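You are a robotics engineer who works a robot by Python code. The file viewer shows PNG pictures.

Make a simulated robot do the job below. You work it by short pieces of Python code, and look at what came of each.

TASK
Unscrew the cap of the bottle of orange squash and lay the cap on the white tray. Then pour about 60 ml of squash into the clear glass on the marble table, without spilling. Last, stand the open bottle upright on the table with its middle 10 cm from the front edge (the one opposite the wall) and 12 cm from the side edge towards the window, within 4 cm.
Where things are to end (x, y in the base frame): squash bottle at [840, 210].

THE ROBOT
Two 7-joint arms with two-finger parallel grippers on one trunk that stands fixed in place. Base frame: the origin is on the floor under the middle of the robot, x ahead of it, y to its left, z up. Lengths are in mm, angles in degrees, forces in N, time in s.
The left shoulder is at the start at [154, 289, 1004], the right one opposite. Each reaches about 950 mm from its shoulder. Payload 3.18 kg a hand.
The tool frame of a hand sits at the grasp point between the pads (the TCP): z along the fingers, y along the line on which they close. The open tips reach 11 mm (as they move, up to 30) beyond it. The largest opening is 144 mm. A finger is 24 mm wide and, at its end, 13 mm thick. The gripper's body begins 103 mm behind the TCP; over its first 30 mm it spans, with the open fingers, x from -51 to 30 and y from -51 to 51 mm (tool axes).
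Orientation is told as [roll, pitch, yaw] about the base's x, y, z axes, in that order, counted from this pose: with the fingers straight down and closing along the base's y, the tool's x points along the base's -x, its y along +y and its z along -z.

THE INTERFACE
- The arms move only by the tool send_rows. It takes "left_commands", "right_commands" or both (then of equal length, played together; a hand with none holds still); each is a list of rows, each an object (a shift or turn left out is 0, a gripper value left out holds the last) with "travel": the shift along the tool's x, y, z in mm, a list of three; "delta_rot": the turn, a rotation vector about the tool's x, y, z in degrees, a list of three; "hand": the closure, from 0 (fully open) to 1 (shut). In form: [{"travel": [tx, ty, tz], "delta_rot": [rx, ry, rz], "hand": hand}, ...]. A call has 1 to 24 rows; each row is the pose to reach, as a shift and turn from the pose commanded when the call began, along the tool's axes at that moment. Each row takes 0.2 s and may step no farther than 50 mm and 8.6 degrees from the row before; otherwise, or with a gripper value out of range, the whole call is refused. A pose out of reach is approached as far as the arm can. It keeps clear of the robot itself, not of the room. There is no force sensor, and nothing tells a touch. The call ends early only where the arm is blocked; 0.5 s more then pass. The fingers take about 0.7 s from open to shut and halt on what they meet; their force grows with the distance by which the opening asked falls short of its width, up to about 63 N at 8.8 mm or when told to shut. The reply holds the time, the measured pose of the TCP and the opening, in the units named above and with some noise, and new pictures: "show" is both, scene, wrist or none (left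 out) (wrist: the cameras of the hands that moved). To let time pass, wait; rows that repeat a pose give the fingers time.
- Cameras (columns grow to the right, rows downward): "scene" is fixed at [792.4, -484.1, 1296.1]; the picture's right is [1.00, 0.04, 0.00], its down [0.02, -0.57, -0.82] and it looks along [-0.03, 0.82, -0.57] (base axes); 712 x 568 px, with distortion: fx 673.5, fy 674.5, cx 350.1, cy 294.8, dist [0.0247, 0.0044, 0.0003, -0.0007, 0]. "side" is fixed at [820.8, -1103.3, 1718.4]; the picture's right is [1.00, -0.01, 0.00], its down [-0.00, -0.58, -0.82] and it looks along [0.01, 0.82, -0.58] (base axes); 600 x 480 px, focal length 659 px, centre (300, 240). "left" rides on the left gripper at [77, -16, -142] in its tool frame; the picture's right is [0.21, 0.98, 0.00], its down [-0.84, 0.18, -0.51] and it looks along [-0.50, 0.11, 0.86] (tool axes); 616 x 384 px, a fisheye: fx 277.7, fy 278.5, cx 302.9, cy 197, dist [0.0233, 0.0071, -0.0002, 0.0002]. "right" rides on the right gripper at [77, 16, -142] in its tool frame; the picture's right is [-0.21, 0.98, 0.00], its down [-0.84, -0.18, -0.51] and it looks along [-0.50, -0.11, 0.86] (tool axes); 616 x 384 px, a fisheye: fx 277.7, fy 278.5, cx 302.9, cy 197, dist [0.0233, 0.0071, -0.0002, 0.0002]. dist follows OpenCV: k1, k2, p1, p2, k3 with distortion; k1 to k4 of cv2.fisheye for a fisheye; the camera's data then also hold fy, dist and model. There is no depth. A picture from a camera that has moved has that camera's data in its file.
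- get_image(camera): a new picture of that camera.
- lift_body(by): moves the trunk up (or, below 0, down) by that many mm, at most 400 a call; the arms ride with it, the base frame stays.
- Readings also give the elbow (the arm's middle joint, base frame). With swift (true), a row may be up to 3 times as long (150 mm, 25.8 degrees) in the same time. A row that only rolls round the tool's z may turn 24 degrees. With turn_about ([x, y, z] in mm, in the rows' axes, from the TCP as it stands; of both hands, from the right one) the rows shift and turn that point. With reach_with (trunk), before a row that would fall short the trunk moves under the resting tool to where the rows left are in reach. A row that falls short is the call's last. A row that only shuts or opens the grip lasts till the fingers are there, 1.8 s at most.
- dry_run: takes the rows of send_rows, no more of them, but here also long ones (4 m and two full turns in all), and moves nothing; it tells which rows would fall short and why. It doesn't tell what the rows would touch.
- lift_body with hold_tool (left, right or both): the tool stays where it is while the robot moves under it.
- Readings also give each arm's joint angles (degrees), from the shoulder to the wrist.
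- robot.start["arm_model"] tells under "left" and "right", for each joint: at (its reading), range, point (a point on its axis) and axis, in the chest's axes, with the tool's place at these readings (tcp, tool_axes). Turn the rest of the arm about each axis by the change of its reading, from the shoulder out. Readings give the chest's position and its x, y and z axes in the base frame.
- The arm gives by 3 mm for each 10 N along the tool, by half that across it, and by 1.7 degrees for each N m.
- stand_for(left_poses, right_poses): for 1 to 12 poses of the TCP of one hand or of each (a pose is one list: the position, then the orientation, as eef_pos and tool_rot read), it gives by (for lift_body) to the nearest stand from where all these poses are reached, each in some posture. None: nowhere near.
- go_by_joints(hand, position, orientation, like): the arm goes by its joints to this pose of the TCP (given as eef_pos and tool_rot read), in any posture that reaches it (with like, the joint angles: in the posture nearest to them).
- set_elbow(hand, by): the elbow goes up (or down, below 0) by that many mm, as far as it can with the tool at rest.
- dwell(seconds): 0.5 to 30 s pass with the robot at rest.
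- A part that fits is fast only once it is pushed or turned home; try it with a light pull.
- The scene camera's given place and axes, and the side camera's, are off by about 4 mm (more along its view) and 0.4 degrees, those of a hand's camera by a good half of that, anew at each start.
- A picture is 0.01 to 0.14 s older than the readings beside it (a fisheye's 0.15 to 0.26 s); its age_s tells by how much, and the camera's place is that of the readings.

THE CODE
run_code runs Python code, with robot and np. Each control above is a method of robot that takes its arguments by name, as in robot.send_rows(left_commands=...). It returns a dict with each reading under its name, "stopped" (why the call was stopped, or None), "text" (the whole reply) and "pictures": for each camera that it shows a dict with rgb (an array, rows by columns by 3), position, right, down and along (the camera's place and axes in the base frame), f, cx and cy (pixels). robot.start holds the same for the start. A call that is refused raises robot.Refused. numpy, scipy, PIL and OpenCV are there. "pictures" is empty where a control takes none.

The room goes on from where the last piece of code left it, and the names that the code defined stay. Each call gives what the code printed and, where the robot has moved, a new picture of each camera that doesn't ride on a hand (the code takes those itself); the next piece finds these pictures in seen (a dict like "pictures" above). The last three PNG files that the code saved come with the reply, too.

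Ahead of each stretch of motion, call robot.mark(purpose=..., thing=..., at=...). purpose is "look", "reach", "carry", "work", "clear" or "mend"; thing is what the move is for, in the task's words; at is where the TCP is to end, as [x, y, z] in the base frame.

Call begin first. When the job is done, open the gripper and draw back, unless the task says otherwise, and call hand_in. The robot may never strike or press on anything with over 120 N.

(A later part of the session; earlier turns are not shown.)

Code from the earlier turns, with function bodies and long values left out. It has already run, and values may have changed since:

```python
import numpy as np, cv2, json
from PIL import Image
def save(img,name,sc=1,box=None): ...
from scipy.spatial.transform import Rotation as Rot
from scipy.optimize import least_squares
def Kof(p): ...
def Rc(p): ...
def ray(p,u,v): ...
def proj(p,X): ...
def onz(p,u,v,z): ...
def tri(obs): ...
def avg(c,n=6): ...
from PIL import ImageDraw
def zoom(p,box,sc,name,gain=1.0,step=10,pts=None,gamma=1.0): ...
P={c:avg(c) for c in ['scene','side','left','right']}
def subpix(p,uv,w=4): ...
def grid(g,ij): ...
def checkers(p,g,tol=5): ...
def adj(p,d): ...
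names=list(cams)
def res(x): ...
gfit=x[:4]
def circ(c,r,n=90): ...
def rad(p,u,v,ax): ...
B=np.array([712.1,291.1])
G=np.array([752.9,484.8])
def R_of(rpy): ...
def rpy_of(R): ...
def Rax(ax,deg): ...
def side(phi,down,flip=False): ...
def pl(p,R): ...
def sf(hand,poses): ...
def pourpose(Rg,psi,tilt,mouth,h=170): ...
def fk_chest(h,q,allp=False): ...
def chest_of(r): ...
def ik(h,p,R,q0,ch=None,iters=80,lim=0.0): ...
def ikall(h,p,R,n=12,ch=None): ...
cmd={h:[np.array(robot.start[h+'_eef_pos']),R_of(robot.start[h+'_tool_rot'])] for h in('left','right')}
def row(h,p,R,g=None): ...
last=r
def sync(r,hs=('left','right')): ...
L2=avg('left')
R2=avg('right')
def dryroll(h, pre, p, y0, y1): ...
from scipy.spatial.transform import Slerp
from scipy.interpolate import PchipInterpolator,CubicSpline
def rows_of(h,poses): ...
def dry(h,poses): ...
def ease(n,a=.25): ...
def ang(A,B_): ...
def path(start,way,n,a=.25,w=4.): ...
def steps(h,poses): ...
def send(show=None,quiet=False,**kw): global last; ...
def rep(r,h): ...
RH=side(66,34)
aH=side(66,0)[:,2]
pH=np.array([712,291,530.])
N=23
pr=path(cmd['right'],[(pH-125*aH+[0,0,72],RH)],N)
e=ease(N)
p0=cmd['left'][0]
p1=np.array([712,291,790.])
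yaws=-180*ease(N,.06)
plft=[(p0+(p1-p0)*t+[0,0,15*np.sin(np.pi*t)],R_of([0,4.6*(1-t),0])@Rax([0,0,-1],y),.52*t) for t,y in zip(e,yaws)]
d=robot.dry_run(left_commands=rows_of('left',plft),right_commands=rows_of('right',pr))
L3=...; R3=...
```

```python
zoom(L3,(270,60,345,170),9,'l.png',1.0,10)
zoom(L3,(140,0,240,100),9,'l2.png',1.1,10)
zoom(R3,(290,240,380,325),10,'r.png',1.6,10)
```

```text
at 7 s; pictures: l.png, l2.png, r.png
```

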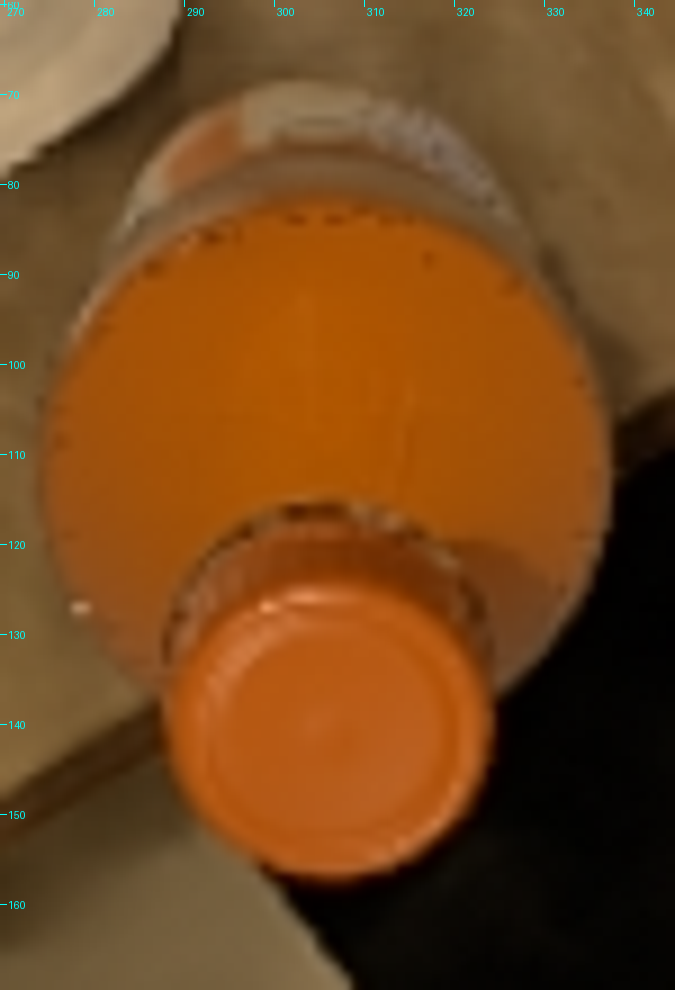

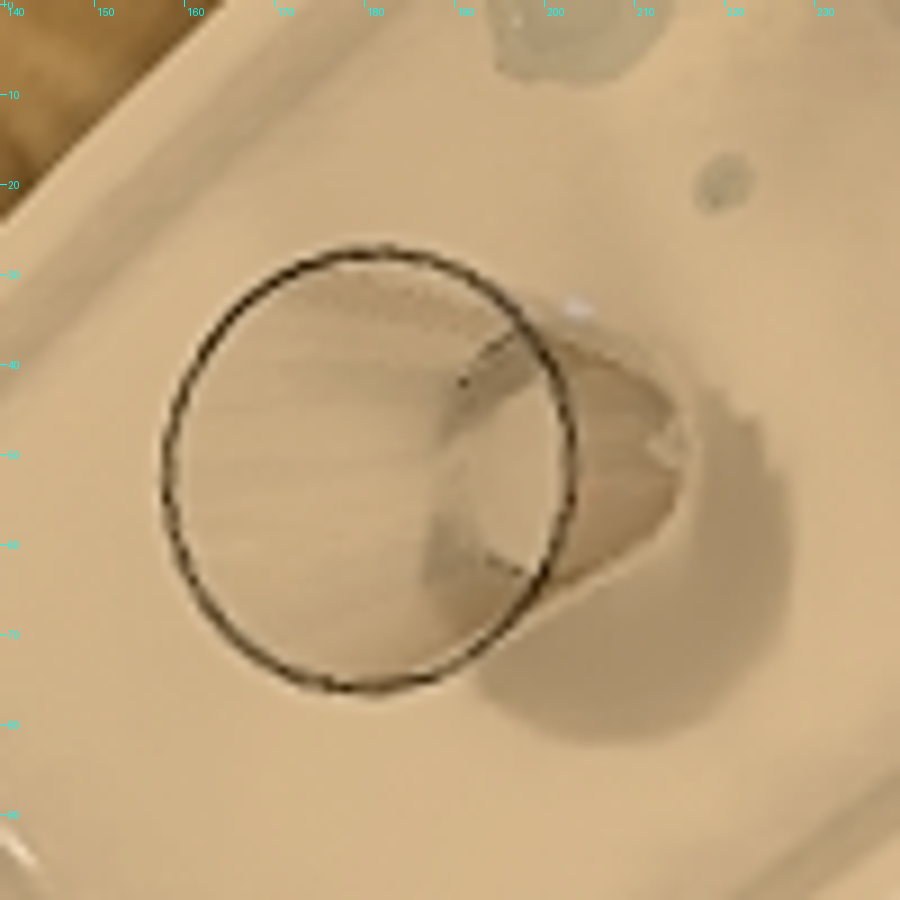

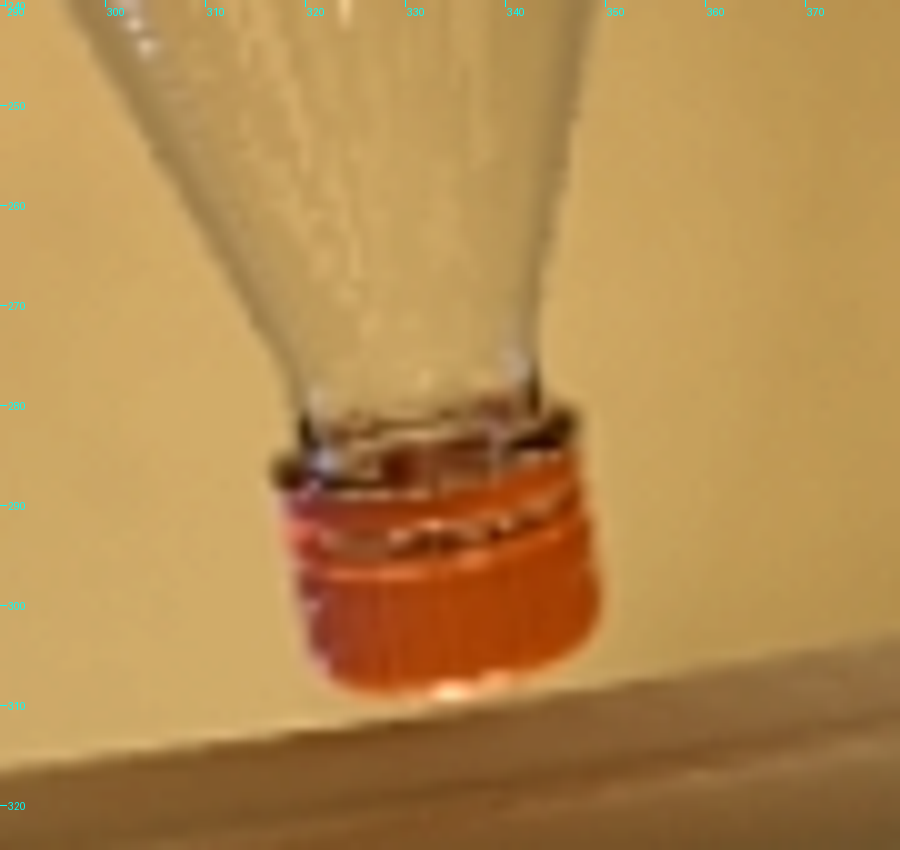

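```python
def adjc(p,d):
    q=dict(p);M=Rc(p).T;R=M@Rot.from_rotvec(np.radians(d[3:])).as_matrix()
    q['position']=p['position']+M@d[:3]
    q['right'],q['down'],q['along']=R.T
    return q
V={'S':('scene',P['scene']),'D':('side',P['side']),'L':('left',P['left']),'R':('right',P['right']),'L2':('left',L2),'R2':('right',R2),'L3':('left',L3),'R3':('right',R3)}
CHK={k:checkers(p,gfit,4) for k,(c,p) in V.items()};print({k:len(v) for k,v in CHK.items()})
F={'cap':[('S',317,315),('D',254.3,242.3),('L',191.5,263.3),('L3',305.9,140.4),('R3',335.1,303.2)],
'rim':[('S',350.2,330),('D',273.5,252.8),('L',301.3,235.7),('R',525.2,152.3),('L3',180.6,51.8)],
'liq':[('S',318.7,368),('D',256,272.5),('L3',305.6,111.8),('R3',318.3,208.5)],
'st2':[('S',379.5,380.8),('D',292.5,283.5),('L3',220,19.7)],
'stain':[('S',396,368.5),('D',302.3,275.8),('L',299.7,238),('L2',297.5,287)],
'A':[('S',178,363.5),('D',166,277),('L',345,79.5),('R',507,12.5)],
'far':[('S',402,249),('D',307,200),('R',591,151.5)],
}
def bundle(V,CHK,F,extra=None):
    vn=list(V);fn=list(F);hv=[k for k in vn if V[k][0] in('left','right')]
    X0=np.array([tri([(V[c][1],u,v) for c,u,v in F[k]])[0] for k in fn])
    def unpack(x):
        g=x[:4];dc=dict(zip(names,x[4:28].reshape(4,6)));dv=dict(zip(hv,x[28:28+6*len(hv)].reshape(-1,6)));X=x[28+6*len(hv):].reshape(-1,3)
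        cc={k:adjc(V[k][1],dc[V[k][0]]+dv.get(k,0)) for k in vn}
        return g,dc,dv,dict(zip(fn,X)),cc
    def res(x):
        g,dc,dv,X,cc=unpack(x);r=[]
        for i,c in enumerate(names):
            k=1 if i<2 else .6
            r+=list(dc[c][:3]/(np.array([3,3,6])*k))+list(dc[c][3:]/(.3*k))
        for k in hv: r+=list(dv[k][:3]/.5)+list(dv[k][3:]/.08)
        for k in vn:
            if CHK.get(k): r+=list(((proj(cc[k],grid(g,[a for a,b in CHK[k]]))-np.array([b for a,b in CHK[k]]))/0.45).ravel())
        for k in fn:
            for c,u,v in F[k]: r+=list((proj(cc[c],X[k])[0]-(u,v))/(0.4 if k not in('A','far') else .9))
        return np.array(r)
    o=least_squares(res,np.r_[gfit,np.zeros(24+6*len(hv)),X0.ravel()],loss='soft_l1',max_nfev=25)
    g,dc,dv,X,cc=unpack(o.x)
    print('grid',g.round(2),'rms',np.std(o.fun).round(2))
    for c in dc:print(c,dc[c].round(2))
    for k in dv:print(k,dv[k].round(2))
    for k in fn:print(k,X[k].round(1),[(c,(proj(cc[c],X[k])[0]-(u,v)).round(1).tolist()) for c,u,v in F[k]])
    return dc,X,cc
DC,XF,CC=bundle(V,CHK,F)
```

```text
{'S': 1, 'D': 0, 'L': 26, 'R': 37, 'L2': 24, 'R2': 33, 'L3': 18, 'R3': 0}
grid [649.01 147.92   0.82 240.12] rms 0.67
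scene [-2.84 -0.89  1.83 -0.3   0.05 -0.09]
side [-0.69 -0.06 -0.99 -0.34  0.06  0.04]
left [ 0.42  4.31 -3.19 -0.01 -0.04  0.  ]
right [-0.75  3.52  4.17 -0.16 -0.05  0.22]
L [-0.14  0.13 -0.46 -0.01 -0.25  0.  ]
R [ 0.24  0.19 -0.02 -0.01  0.04 -0.02]
L2 [ 0.15 -0.33  0.04  0.52  0.02  0.27]
R2 [ 0.14  0.23 -0.01 -0.06  0.01  0.06]
L3 [ 0.03  0.32  0.29 -0.13  0.06 -0.33]
R3 [-0.66 -0.3   0.09  0.04 -0.07  0.  ]
cap [714.2 290.4 713.6] [('S', [-0.2, -0.1]), ('D', [-0.1, -0.2]), ('L', [-0.2, -0.0]), ('L3', [0.0, -0.1]), ('R3', [-0.1, -0.1])]
rim [755.4 483.7 534.1] [('S', [-0.0, 0.5]), ('D', [-0.1, 0.0]), ('L', [-0.1, 0.3]), ('R', [0.0, 0.1]), ('L3', [-0.3, 0.1])]
liq [714.7 290.2 613. ] [('S', [0.1, -0.1]), ('D', [-0.1, -0.0]), ('L3', [-0.1, 0.3]), ('R3', [-0.3, -0.1])]
st2 [812.  461.1 433.3] [('S', [0.2, 0.1]), ('D', [-0.0, 0.0]), ('L3', [-0.1, 0.1])]
stain [843.  497.2 433.7] [('S', [-0.2, -0.1]), ('D', [0.1, 0.2]), ('L', [0.1, 0.4]), ('L2', [-0.1, -0.1])]
A [417.  507.2 423.3] [('S', [-0.3, 0.1]), ('D', [0.1, 0.4]), ('L', [-0.0, -0.0]), ('R', [0.6, 0.2])]
far [868.9 978.7 408.9] [('S', [0.1, 0.1]), ('D', [0.8, 0.1]), ('R', [0.6, -1.1])]
at 7 s; pictures: none, as the robot has not moved
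```

```python
B=np.array([714.3,290.3]);G=XF['rim'][:2]
def cal(p,c): return adjc(p,DC[c])
p=CC['R3']
# rectified view: plane through bottle axis, facing the camera
def rectify(p,ax,z0,z1,half=60,sc=4):
    d=np.r_[ax-p['position'][:2],0];d/=np.linalg.norm(d);e=np.array([d[1],-d[0],0])
    us=np.arange(-half,half,1/sc);zs=np.arange(z1,z0,-1/sc);U,Z=np.meshgrid(us,zs)
    X=np.r_[ax,0]+U.reshape(-1,1)*e+Z.reshape(-1,1)*np.array([0,0,1.])
    uv=proj(p,X).reshape(*U.shape,2).astype(np.float32)
    return cv2.remap(p['rgb'],uv[...,0],uv[...,1],cv2.INTER_CUBIC),us,zs
def showrect(p,ax,z0,z1,half,sc,name,gain=1.4,prof=None):
    im,us,zs=rectify(p,ax,z0,z1,half,sc);im=Image.fromarray(np.clip(im*gain,0,255).astype(np.uint8));d=ImageDraw.Draw(im)
    for z in range(int(z0//10*10),int(z1),10):
        y=(z1-z)*sc;d.line([0,y,8,y],fill=(0,255,255));d.text((10,y-5),str(z),fill=(0,255,255))
    for u in range(-int(half//10*10),int(half),10):
        x=(u+half)*sc;d.line([x,0,x,8],fill=(0,255,255));d.text((x+2,8),str(u),fill=(0,255,255))
    if prof is not None:
        for z,r in prof:
            for s_ in(-1,1):
                x=(s_*r+half)*sc;y=(z1-z)*sc;d.ellipse([x-1.5,y-1.5,x+1.5,y+1.5],fill=(0,255,0))
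    im.save(name)
showrect(p,B,385,730,60,4,'r.png')
print(p['position'])
```

```text
[582.82455998  39.4707716  618.91104491]
at 7 s; pictures: r.png
```

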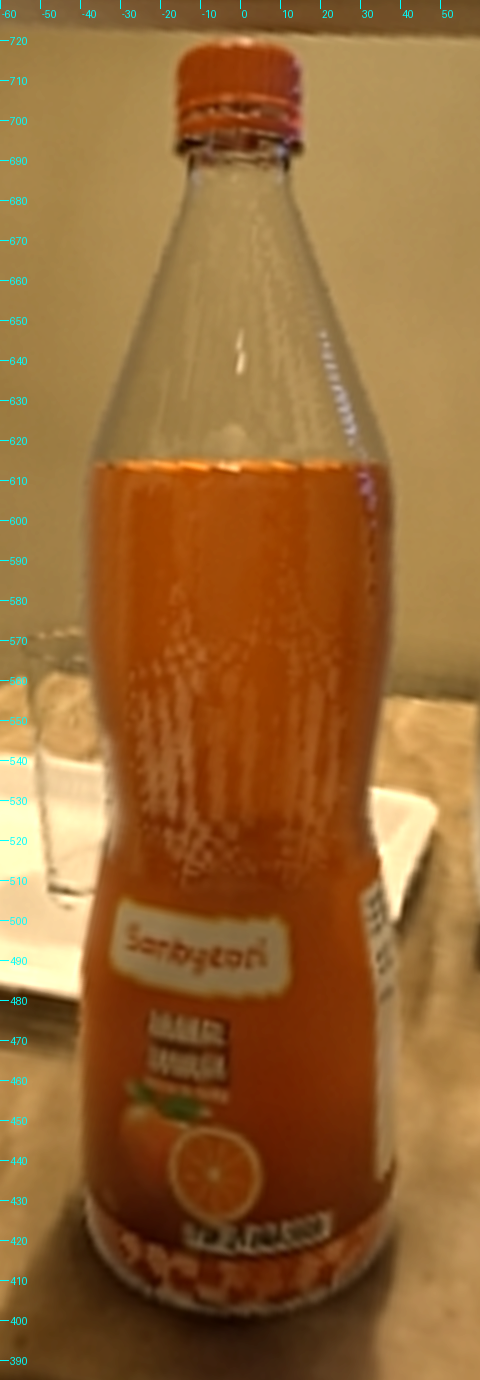

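```python
N=12
pH=np.r_[B,531.]
pr=path(cmd['right'],[(pH,RH)],N)
e=ease(N);p0=cmd['left'][0];p1=np.array([B[0]-.5,B[1]-1.5,733.])
plft=[(p0+(p1-p0)*t,R_of([0,0,-180+y])) for t,y in zip(e,-92*ease(N,.1))]
pr+=[(pH,RH,g) for g in(.25,.42,.5,.575,.575)];plft+=[plft[-1]]*5
print(steps('left',plft),steps('right',pr))
d=robot.dry_run(left_commands=rows_of('left',plft),right_commands=rows_of('right',pr));print(d['text'])
if 'every row' in d['text']:
    robot.mark(purpose='reach',thing='bottle of orange squash and its cap',at=[float(v) for v in pH])
    r=send(left=plft,right=pr)
    L4=avg('left');R4=avg('right');S4=avg('scene')
    pts=np.vstack([circ([*B,713.6],15.3)])
    zoom(L4,(200,100,420,320),4,'l.png',1.3,20,pts=proj(cal(L4,'left'),pts))
    zoom(R4,(0,0,616,384),2,'r.png',1.3,40)
    zoom(S4,(270,280,370,360),9,'s.png',1.4,10,pts=proj(cal(S4,'scene'),pts))
    print(r['chest position'])
```

```text
(np.float64(5.8), np.float64(8.3)) (np.float64(14.6), np.float64(0.0))
every row is in reach
left t 12.5 pos [714.2, 288.4, 730.8] err [ 0.4 -0.4 -2.2] rot [0.0, -0.2, 88.0] rerr [ 0.2 -0.   0. ] w 69.9 q [125.3, 40.9, -58.0, 95.7, 142.0, -149.4, -160.7]
right t 12.5 pos [715.0, 292.1, 529.6] err [ 0.7  1.8 -1.4] rot [-0.2, -55.8, 66.2] rerr [-0.2 -0.   0. ] w 69.0 q [117.1, -8.3, -100.5, 64.4, -140.3, 24.7, -155.1]
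[189.7, 1.0, 925.8]
at 13 s; pictures: scene, side, l.png, r.png, s.png
```

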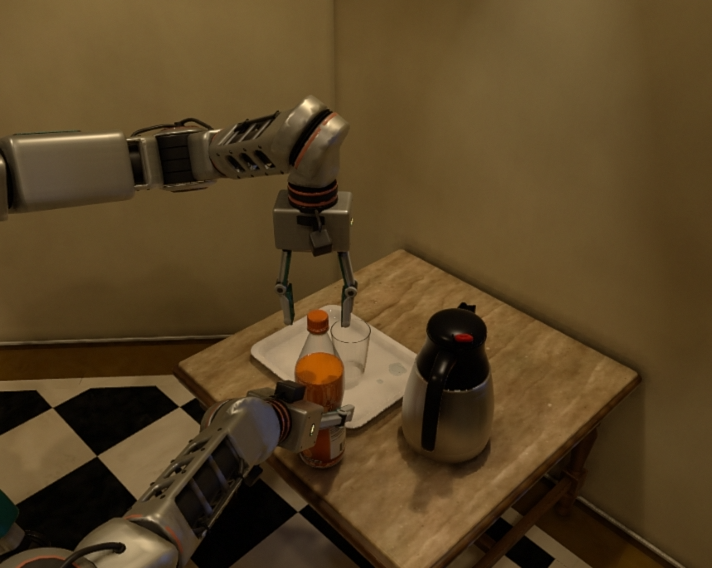

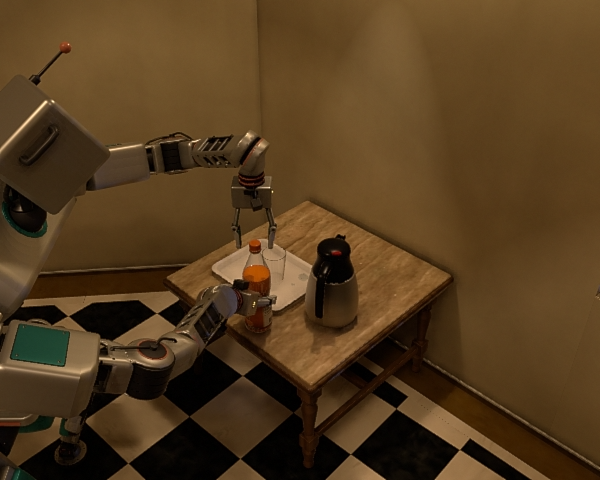

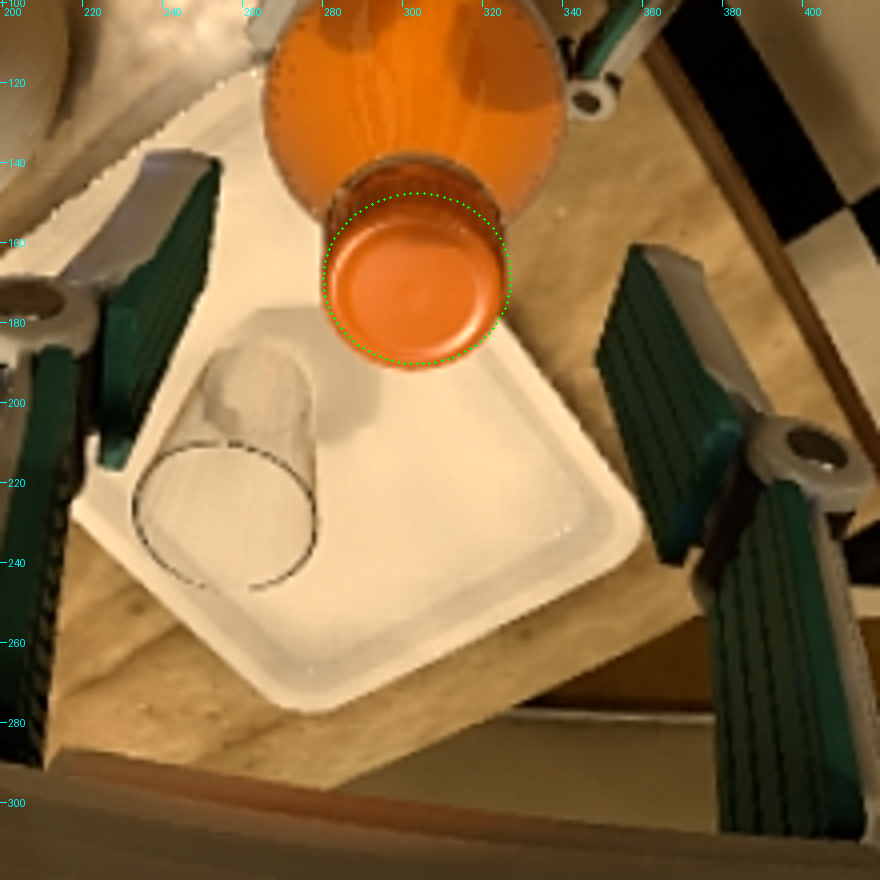

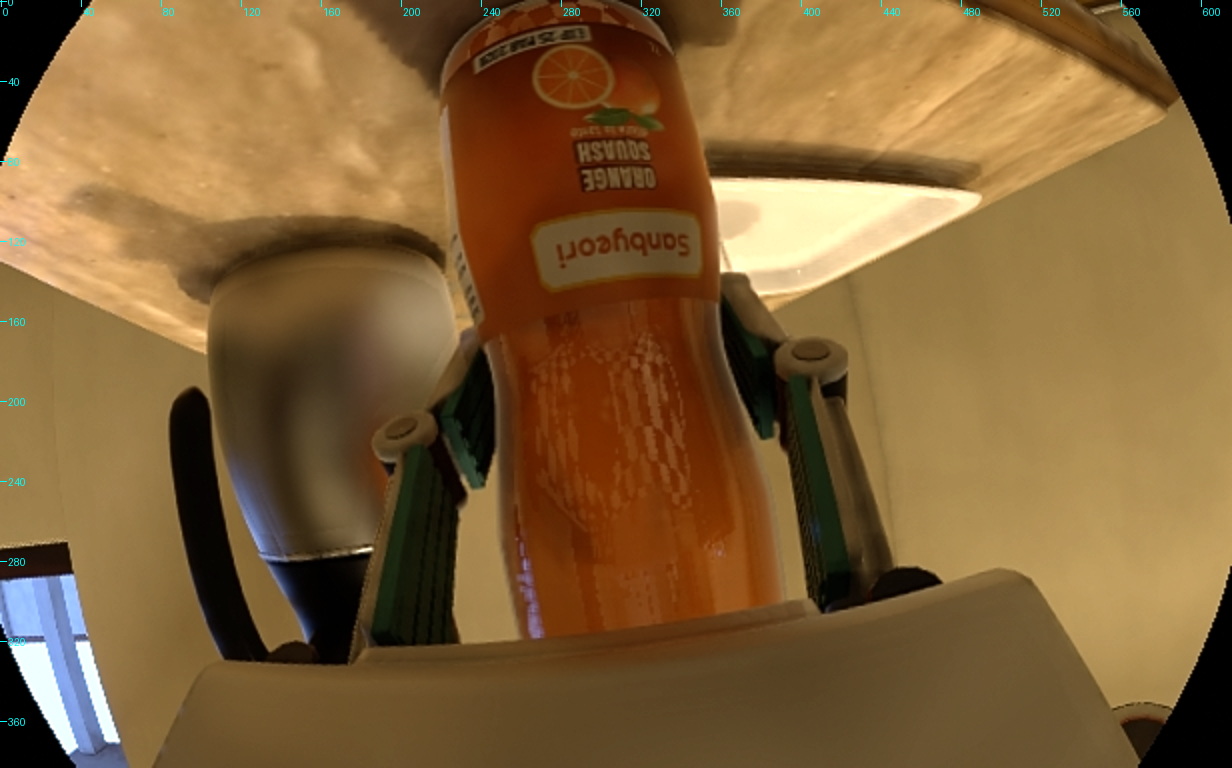

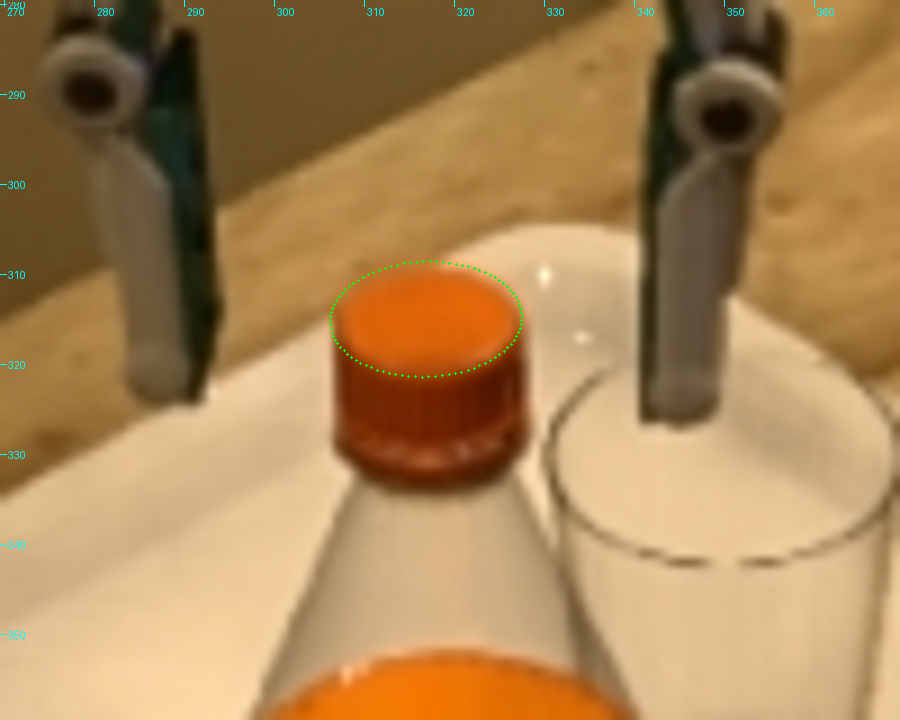

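```python
l4,s4=cal(L4,'left'),cal(S4,'scene')
print('cap',tri([(l4,302.8,171.8),(s4,317.3,315.1)]),onz(l4,302.8,171.8,713.6))
a,_=tri([(l4,254,139.5),(s4,341,326.5)]);b,_2=tri([(l4,357,161),(s4,291.7,324.3)])
print(a,_,b,_2,(a+b)/2)
rs=[robot.get_image(camera='left') for i in range(5)];print(rs[0].keys())
print(L4['position'],l4['position'])
# camera -> tool pose
def tool_from_cam(p,h):
    sg=1 if h=='left' else -1
    Ms=Rc(robot_cam0[h]).T;T0=R_of(robot.start[h+'_tool_rot']);Mt=T0.T@Ms;ct=T0.T@(robot_cam0[h]['position']-np.array(robot.start[h+'_eef_pos']))
    T=Rc(p).T@Mt.T;return p['position']-T@ct,T
robot_cam0={'left':P['left'],'right':P['right']}
print(tool_from_cam(L4,'left')[0],tool_from_cam(R4,'right')[0])
```

```text
cap (array([714.6, 292.8, 711.4]), [0.0, 0.0]) [714.73838646 291.71970043 713.6       ]
[749.8 278.7 702.7] [0.3, 0.3] [678.2 282.2 701.7] [0.1, 0.1] [714.   280.45 702.2 ]
dict_keys(['stopped', 'text', 'taken', 'pictures'])
[729.  212.8 873.2] [728.22321231 214.77866577 878.14123324]
[716.60688619 288.91526777 731.46017533] [713.07022194 292.61161774 531.5067584 ]
at 13 s; pictures: none, as the robot has not moved
```

```python
cs=[onz(l4,u,v,702.2) for u,v in[(254,139.5),(251.3,170.5),(357,161),(348.3,189)]]
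print(np.round(cs,1),np.mean(cs,0))
pts=np.vstack([circ([714.6,292,713.3],14.6),circ([714.6,292,700.5],15.3),circ([714.6,292,692],16.3),cs])
zoom(L4,(235,125,375,205),8,'l.png',1.5,10,pts=proj(l4,pts))
```

```text
[[750.2 279.  702.2]
 [749.8 302.2 702.2]
 [678.2 282.1 702.2]
 [678.7 304.7 702.2]] [714.24241001 291.99170886 702.2       ]
at 13 s; pictures: l.png
```

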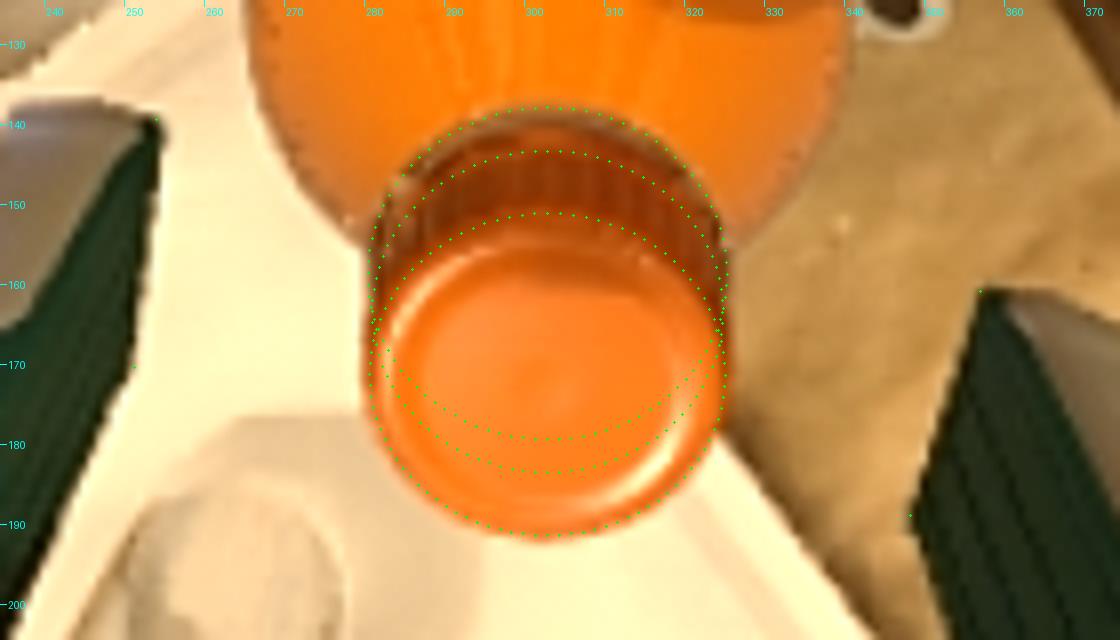

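```python
pc=cmd['left'][0]+[0.3,0,0];y0=-272
robot.mark(purpose='work',thing='cap of the bottle (unscrew)',at=[float(v) for v in pc])
ps=[(pc,R_of([0,0,y0]),g) for g in(.72,1,1)]+[(pc+[0,0,dy/120],R_of([0,0,y0+dy])) for dy in(3,9,17,25,33,41,48)]
r=send(left=ps);rep(r,'right')
L5=avg('left',3);R5=avg('right',3);S5=avg('scene',3)
zoom(L5,(200,100,420,320),4,'l.png',1.3,20)
zoom(R5,(0,0,616,384),2,'r.png',1.3,40)
zoom(S5,(270,280,370,360),9,'s.png',1.4,10)
```

```text
left t 15.7 pos [714.4, 290.8, 732.0] err [ 0.3  2.  -1.4] rot [-0.1, 0.1, 135.8] rerr [ 0.  -0.1 -0.2] w 30.9 q [132.8, 43.7, -68.9, 95.5, 137.6, -135.9, -122.6]
right t 15.7 pos [714.6, 292.0, 529.7] err [ 0.3  1.7 -1.3] rot [-0.5, -55.7, 66.3] rerr [-0.4 -0.1 -0.1] w 68.5 q [117.2, -8.3, -100.6, 64.5, -140.3, 24.9, -155.2]
at 16 s; pictures: scene, side, l.png, r.png, s.png
```

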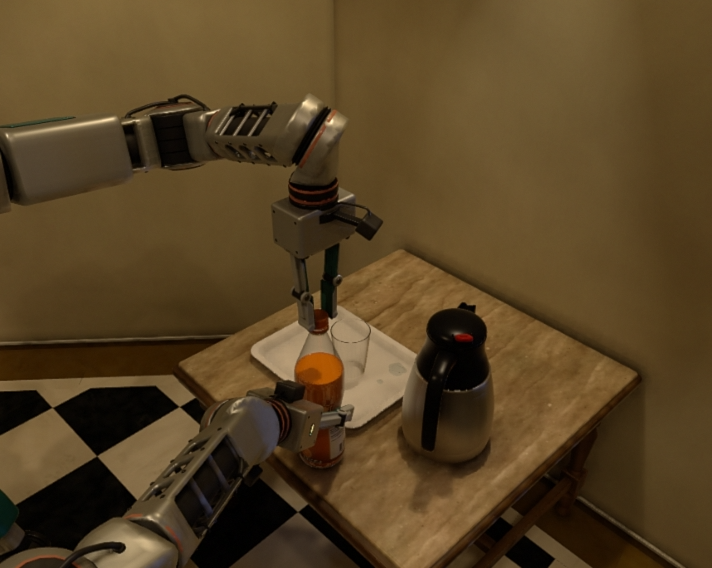

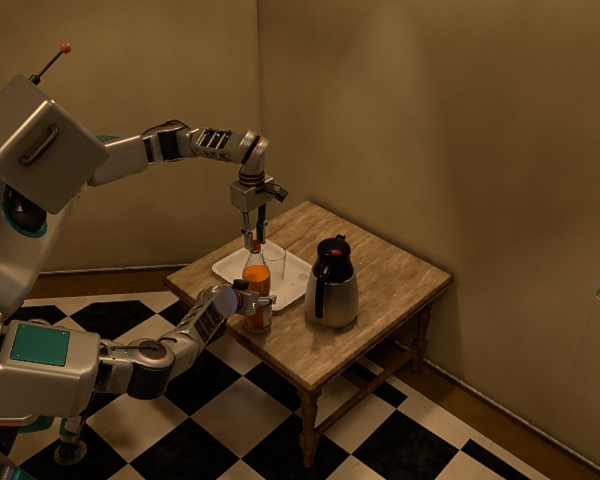

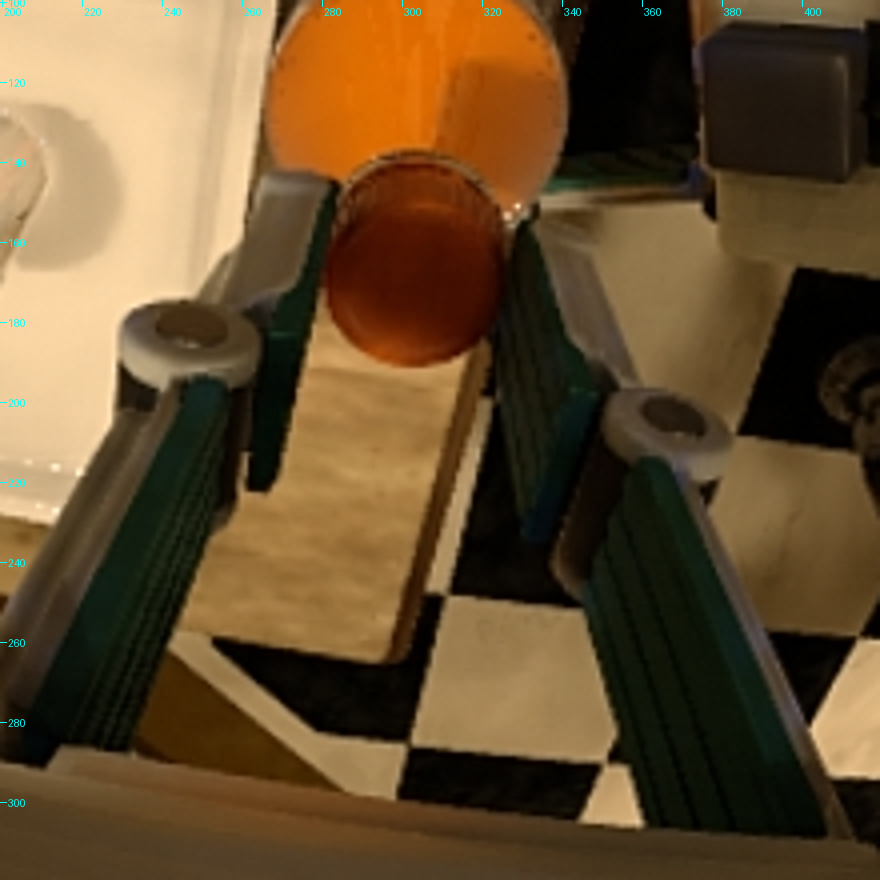

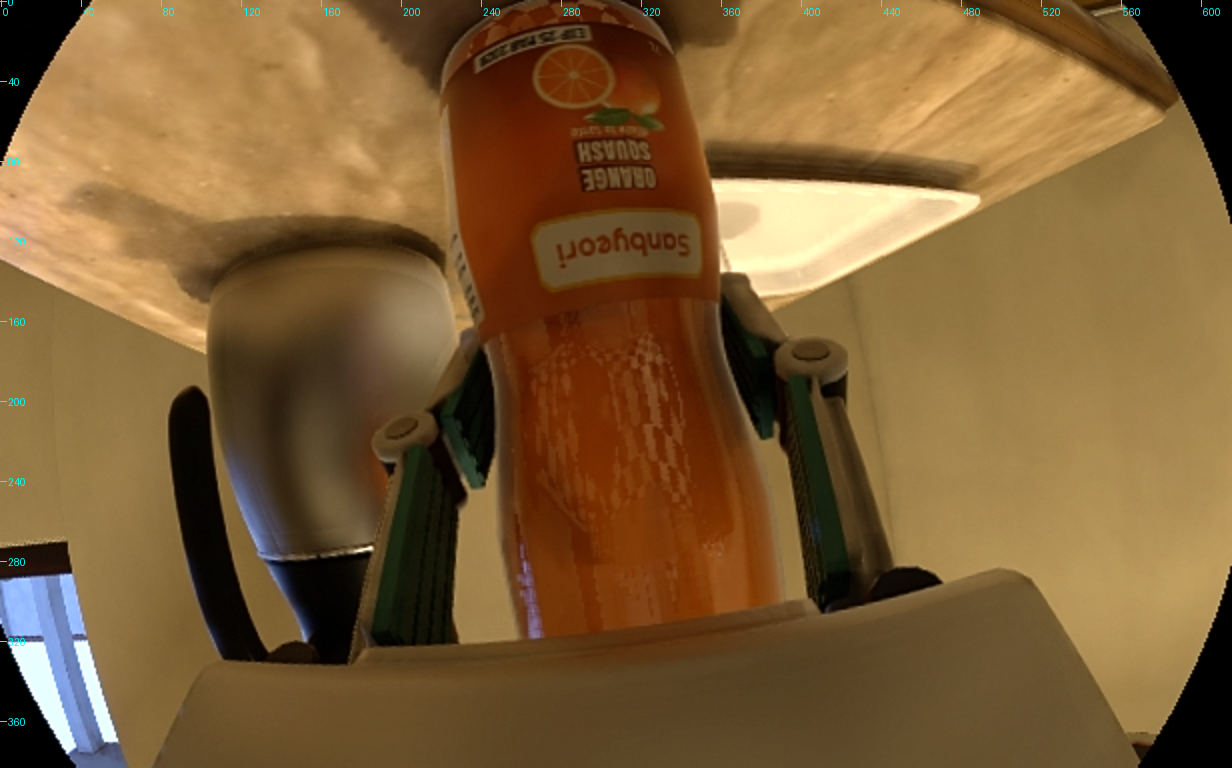

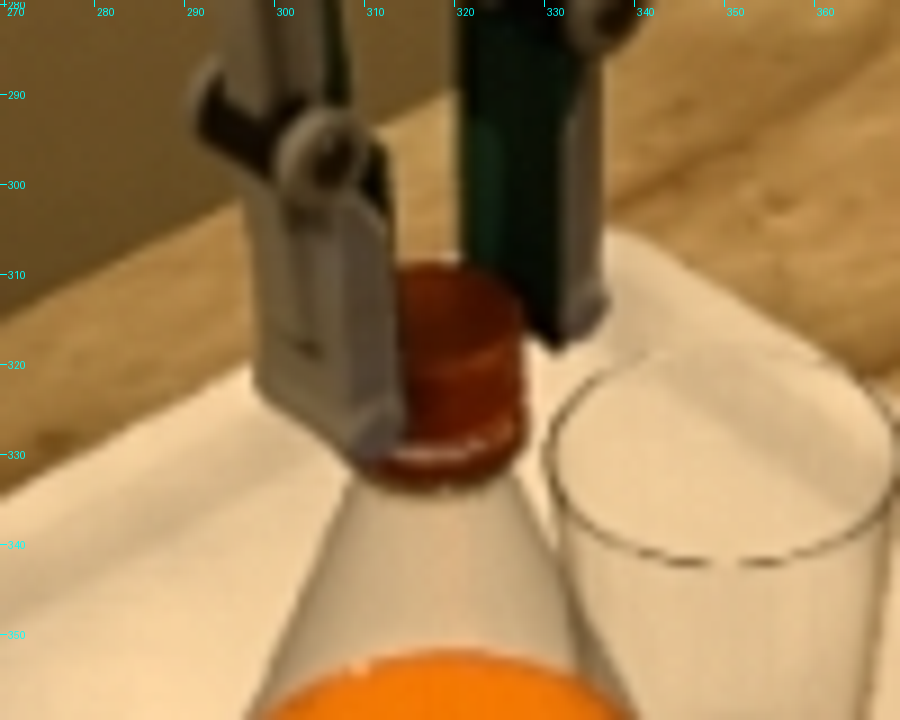

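```python
pc=cmd['left'][0].copy();y0=-224
def stroke(pc,y0,tot,n,rise):
    return [(pc+[0,0,rise*t],R_of([0,0,y0+tot*t])) for t in ease(n,.15)]
ps=stroke(pc,y0,272,17,2.6)
print(steps('left',ps),dry('left',ps)['text'])
try:
    r=send(left=ps)
except robot.Refused as ex:
    print('refused',ex)
    ps=[];z=0;y=y0
    for dy,dz in[(8,.6),(16,0),(22,0),(22,0),(22,0),(8,.9),(22,0),(22,0),(22,0),(22,0),(8,.9),(22,0),(22,0),(18,0),(10,0),(6,.2)]:
        y+=dy;z+=dz;ps.append((pc+[0,0,z],R_of([0,0,y])))
    r=send(left=ps)
rep(r,'right')
L6=avg('left',3);R6=avg('right',3);S6=avg('scene',3)
zoom(L6,(200,100,420,320),4,'l.png',1.3,20)
zoom(R6,(0,0,616,384),2,'r.png',1.3,40)
zoom(S6,(270,280,370,360),9,'s.png',1.4,10)
```

```text
(np.float64(0.2), np.float64(17.9)) every row is in reach
left t 19.7 pos [714.1, 290.9, 735.2] err [ 0.   2.1 -0.8] rot [0.2, 0.2, 48.0] rerr [-0.   0.3 -0. ] w 30.9 q [155.2, 44.9, -100.7, 95.0, 136.6, -109.3, 132.2]
right t 19.7 pos [715.0, 292.0, 529.7] err [ 0.7  1.7 -1.3] rot [-0.1, -55.6, 66.0] rerr [-0.4  0.1 -0.1] w 68.5 q [116.7, -8.4, -100.1, 64.2, -139.9, 25.0, -156.0]
at 20 s; pictures: scene, side, l.png, r.png, s.png
```

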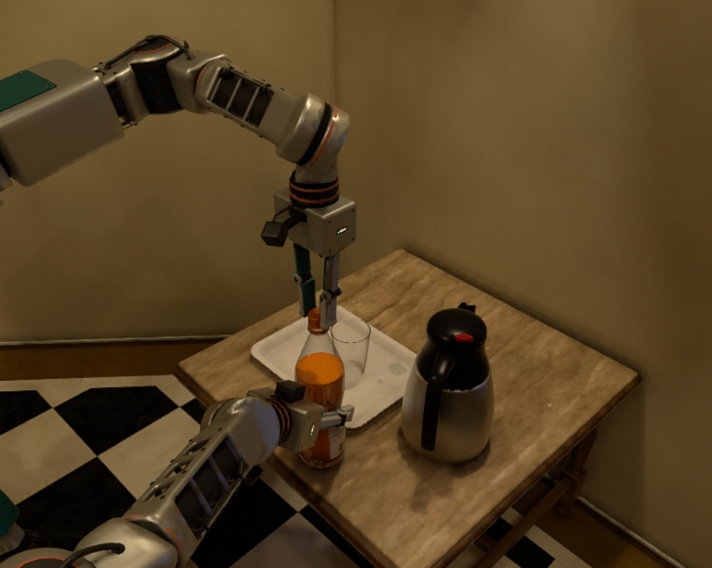

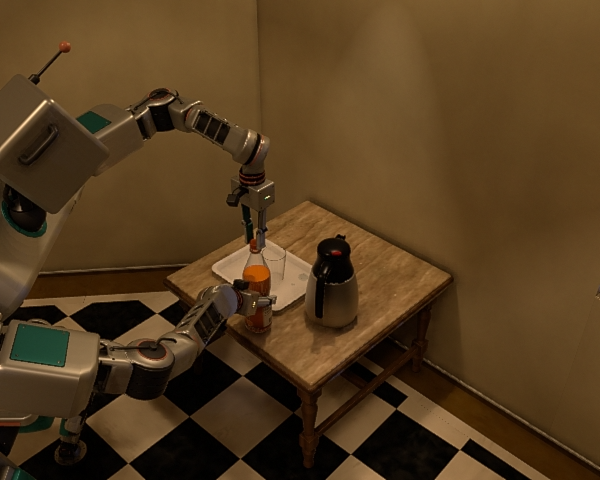

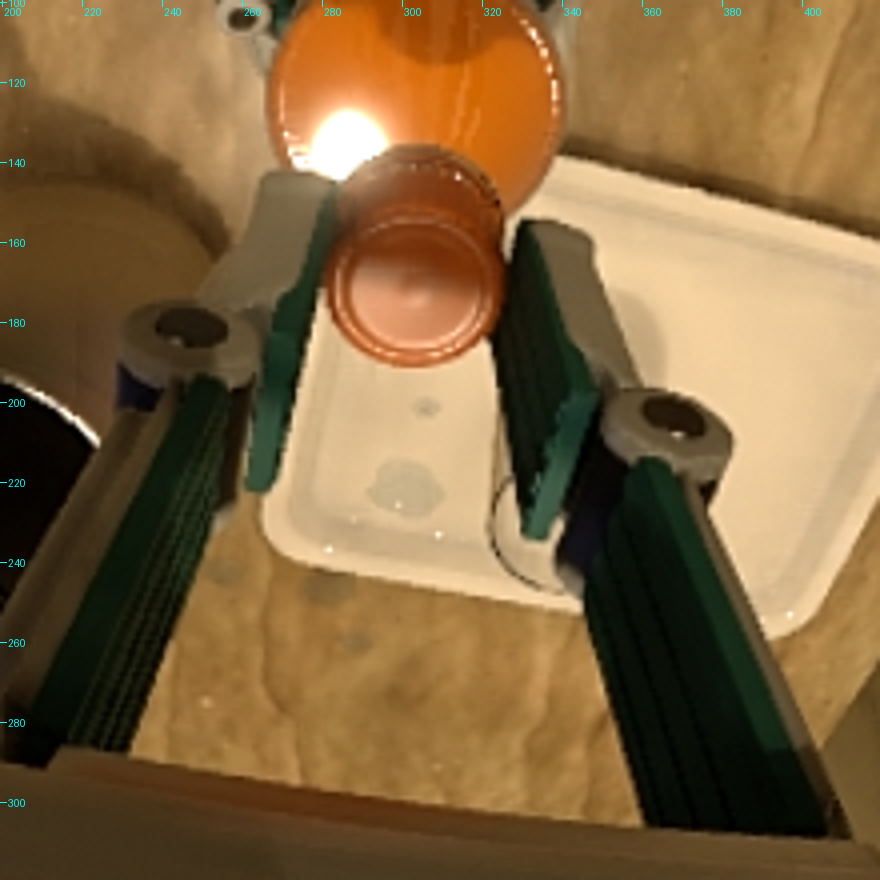

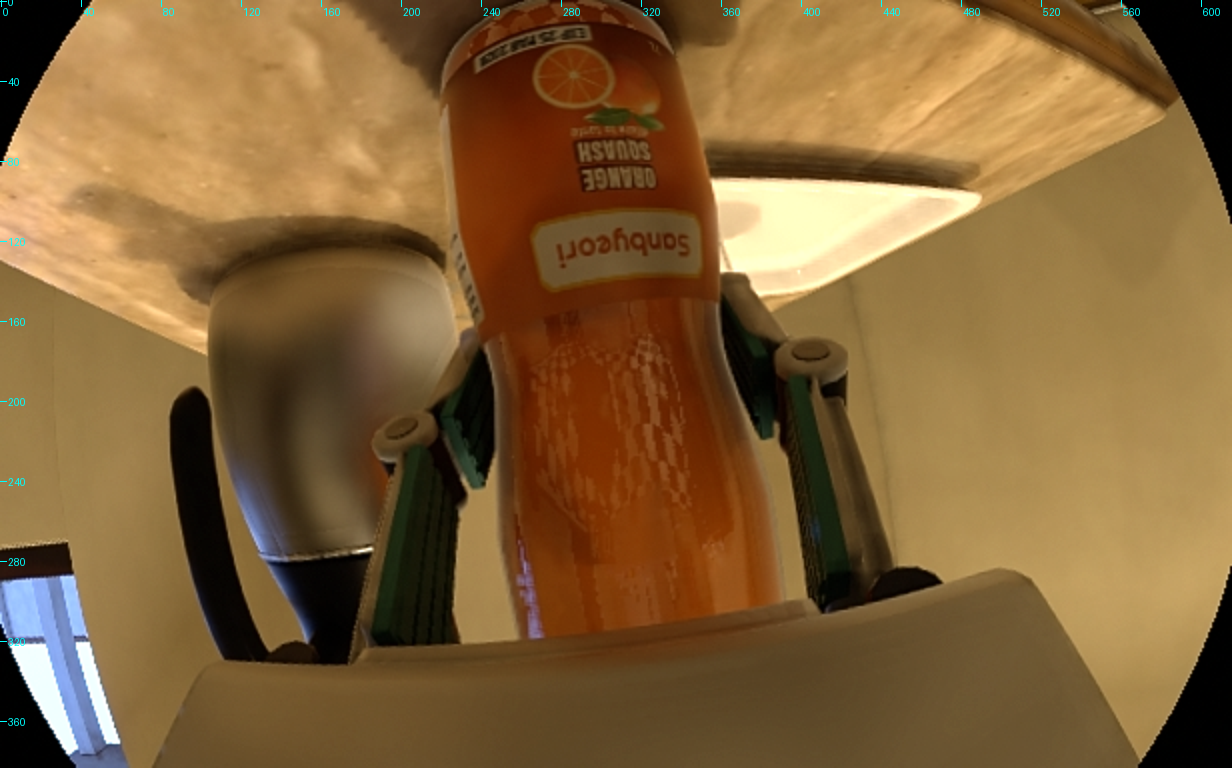

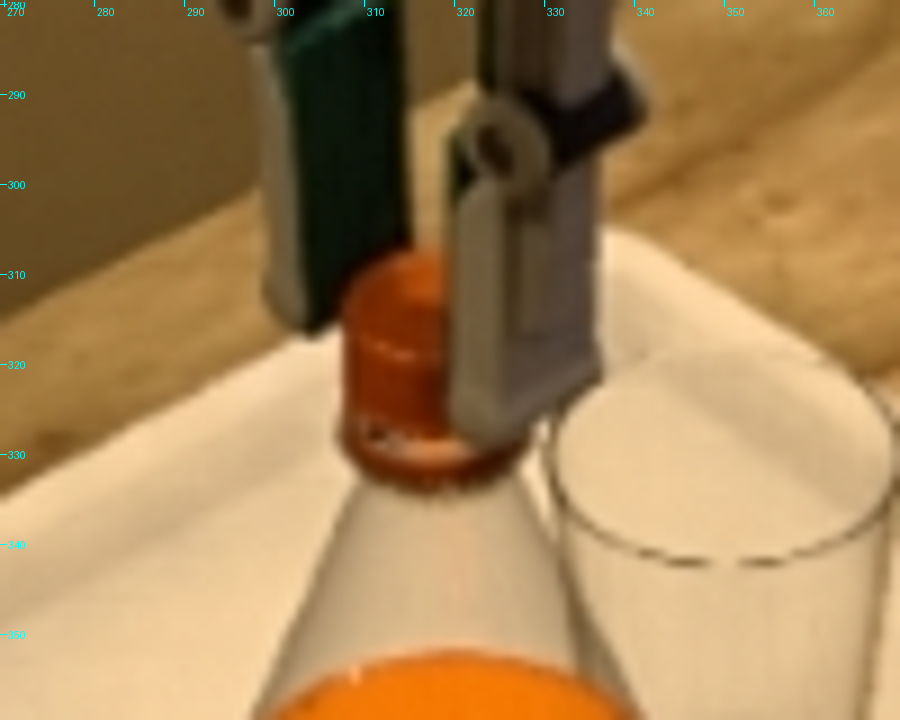

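```python
pc=cmd['left'][0].copy()
ps=[(pc+[0,0,dz],R_of([0,0,48+dy])) for dy,dz in[(7,.1),(15,.3),(23,.8),(29,2),(32,4),(33,5.5)]]
print(dry('left',ps)['text'])
r=send(left=ps);rep(r,'right')
L7=avg('left',3);S7=avg('scene',4)
zoom(L7,(200,100,420,320),4,'l.png',1.3,20)
zoom(S7,(270,280,370,360),9,'s.png',1.4,10)
```

```text
every row is in reach
left t 21.2 pos [715.2, 291.0, 741.7] err [1.1 2.2 0.2] rot [-0.2, 0.1, 80.9] rerr [-0.1 -0.2 -0.1] w 30.9 q [160.7, 44.2, -107.5, 95.2, 137.7, -104.5, 162.0]
right t 21.2 pos [715.0, 292.0, 529.7] err [ 0.7  1.7 -1.3] rot [-0.2, -55.6, 66.1] rerr [-0.4  0.1 -0.1] w 68.5 q [116.7, -8.4, -100.1, 64.2, -139.9, 25.0, -156.0]
at 21 s; pictures: scene, side, l.png, s.png
```

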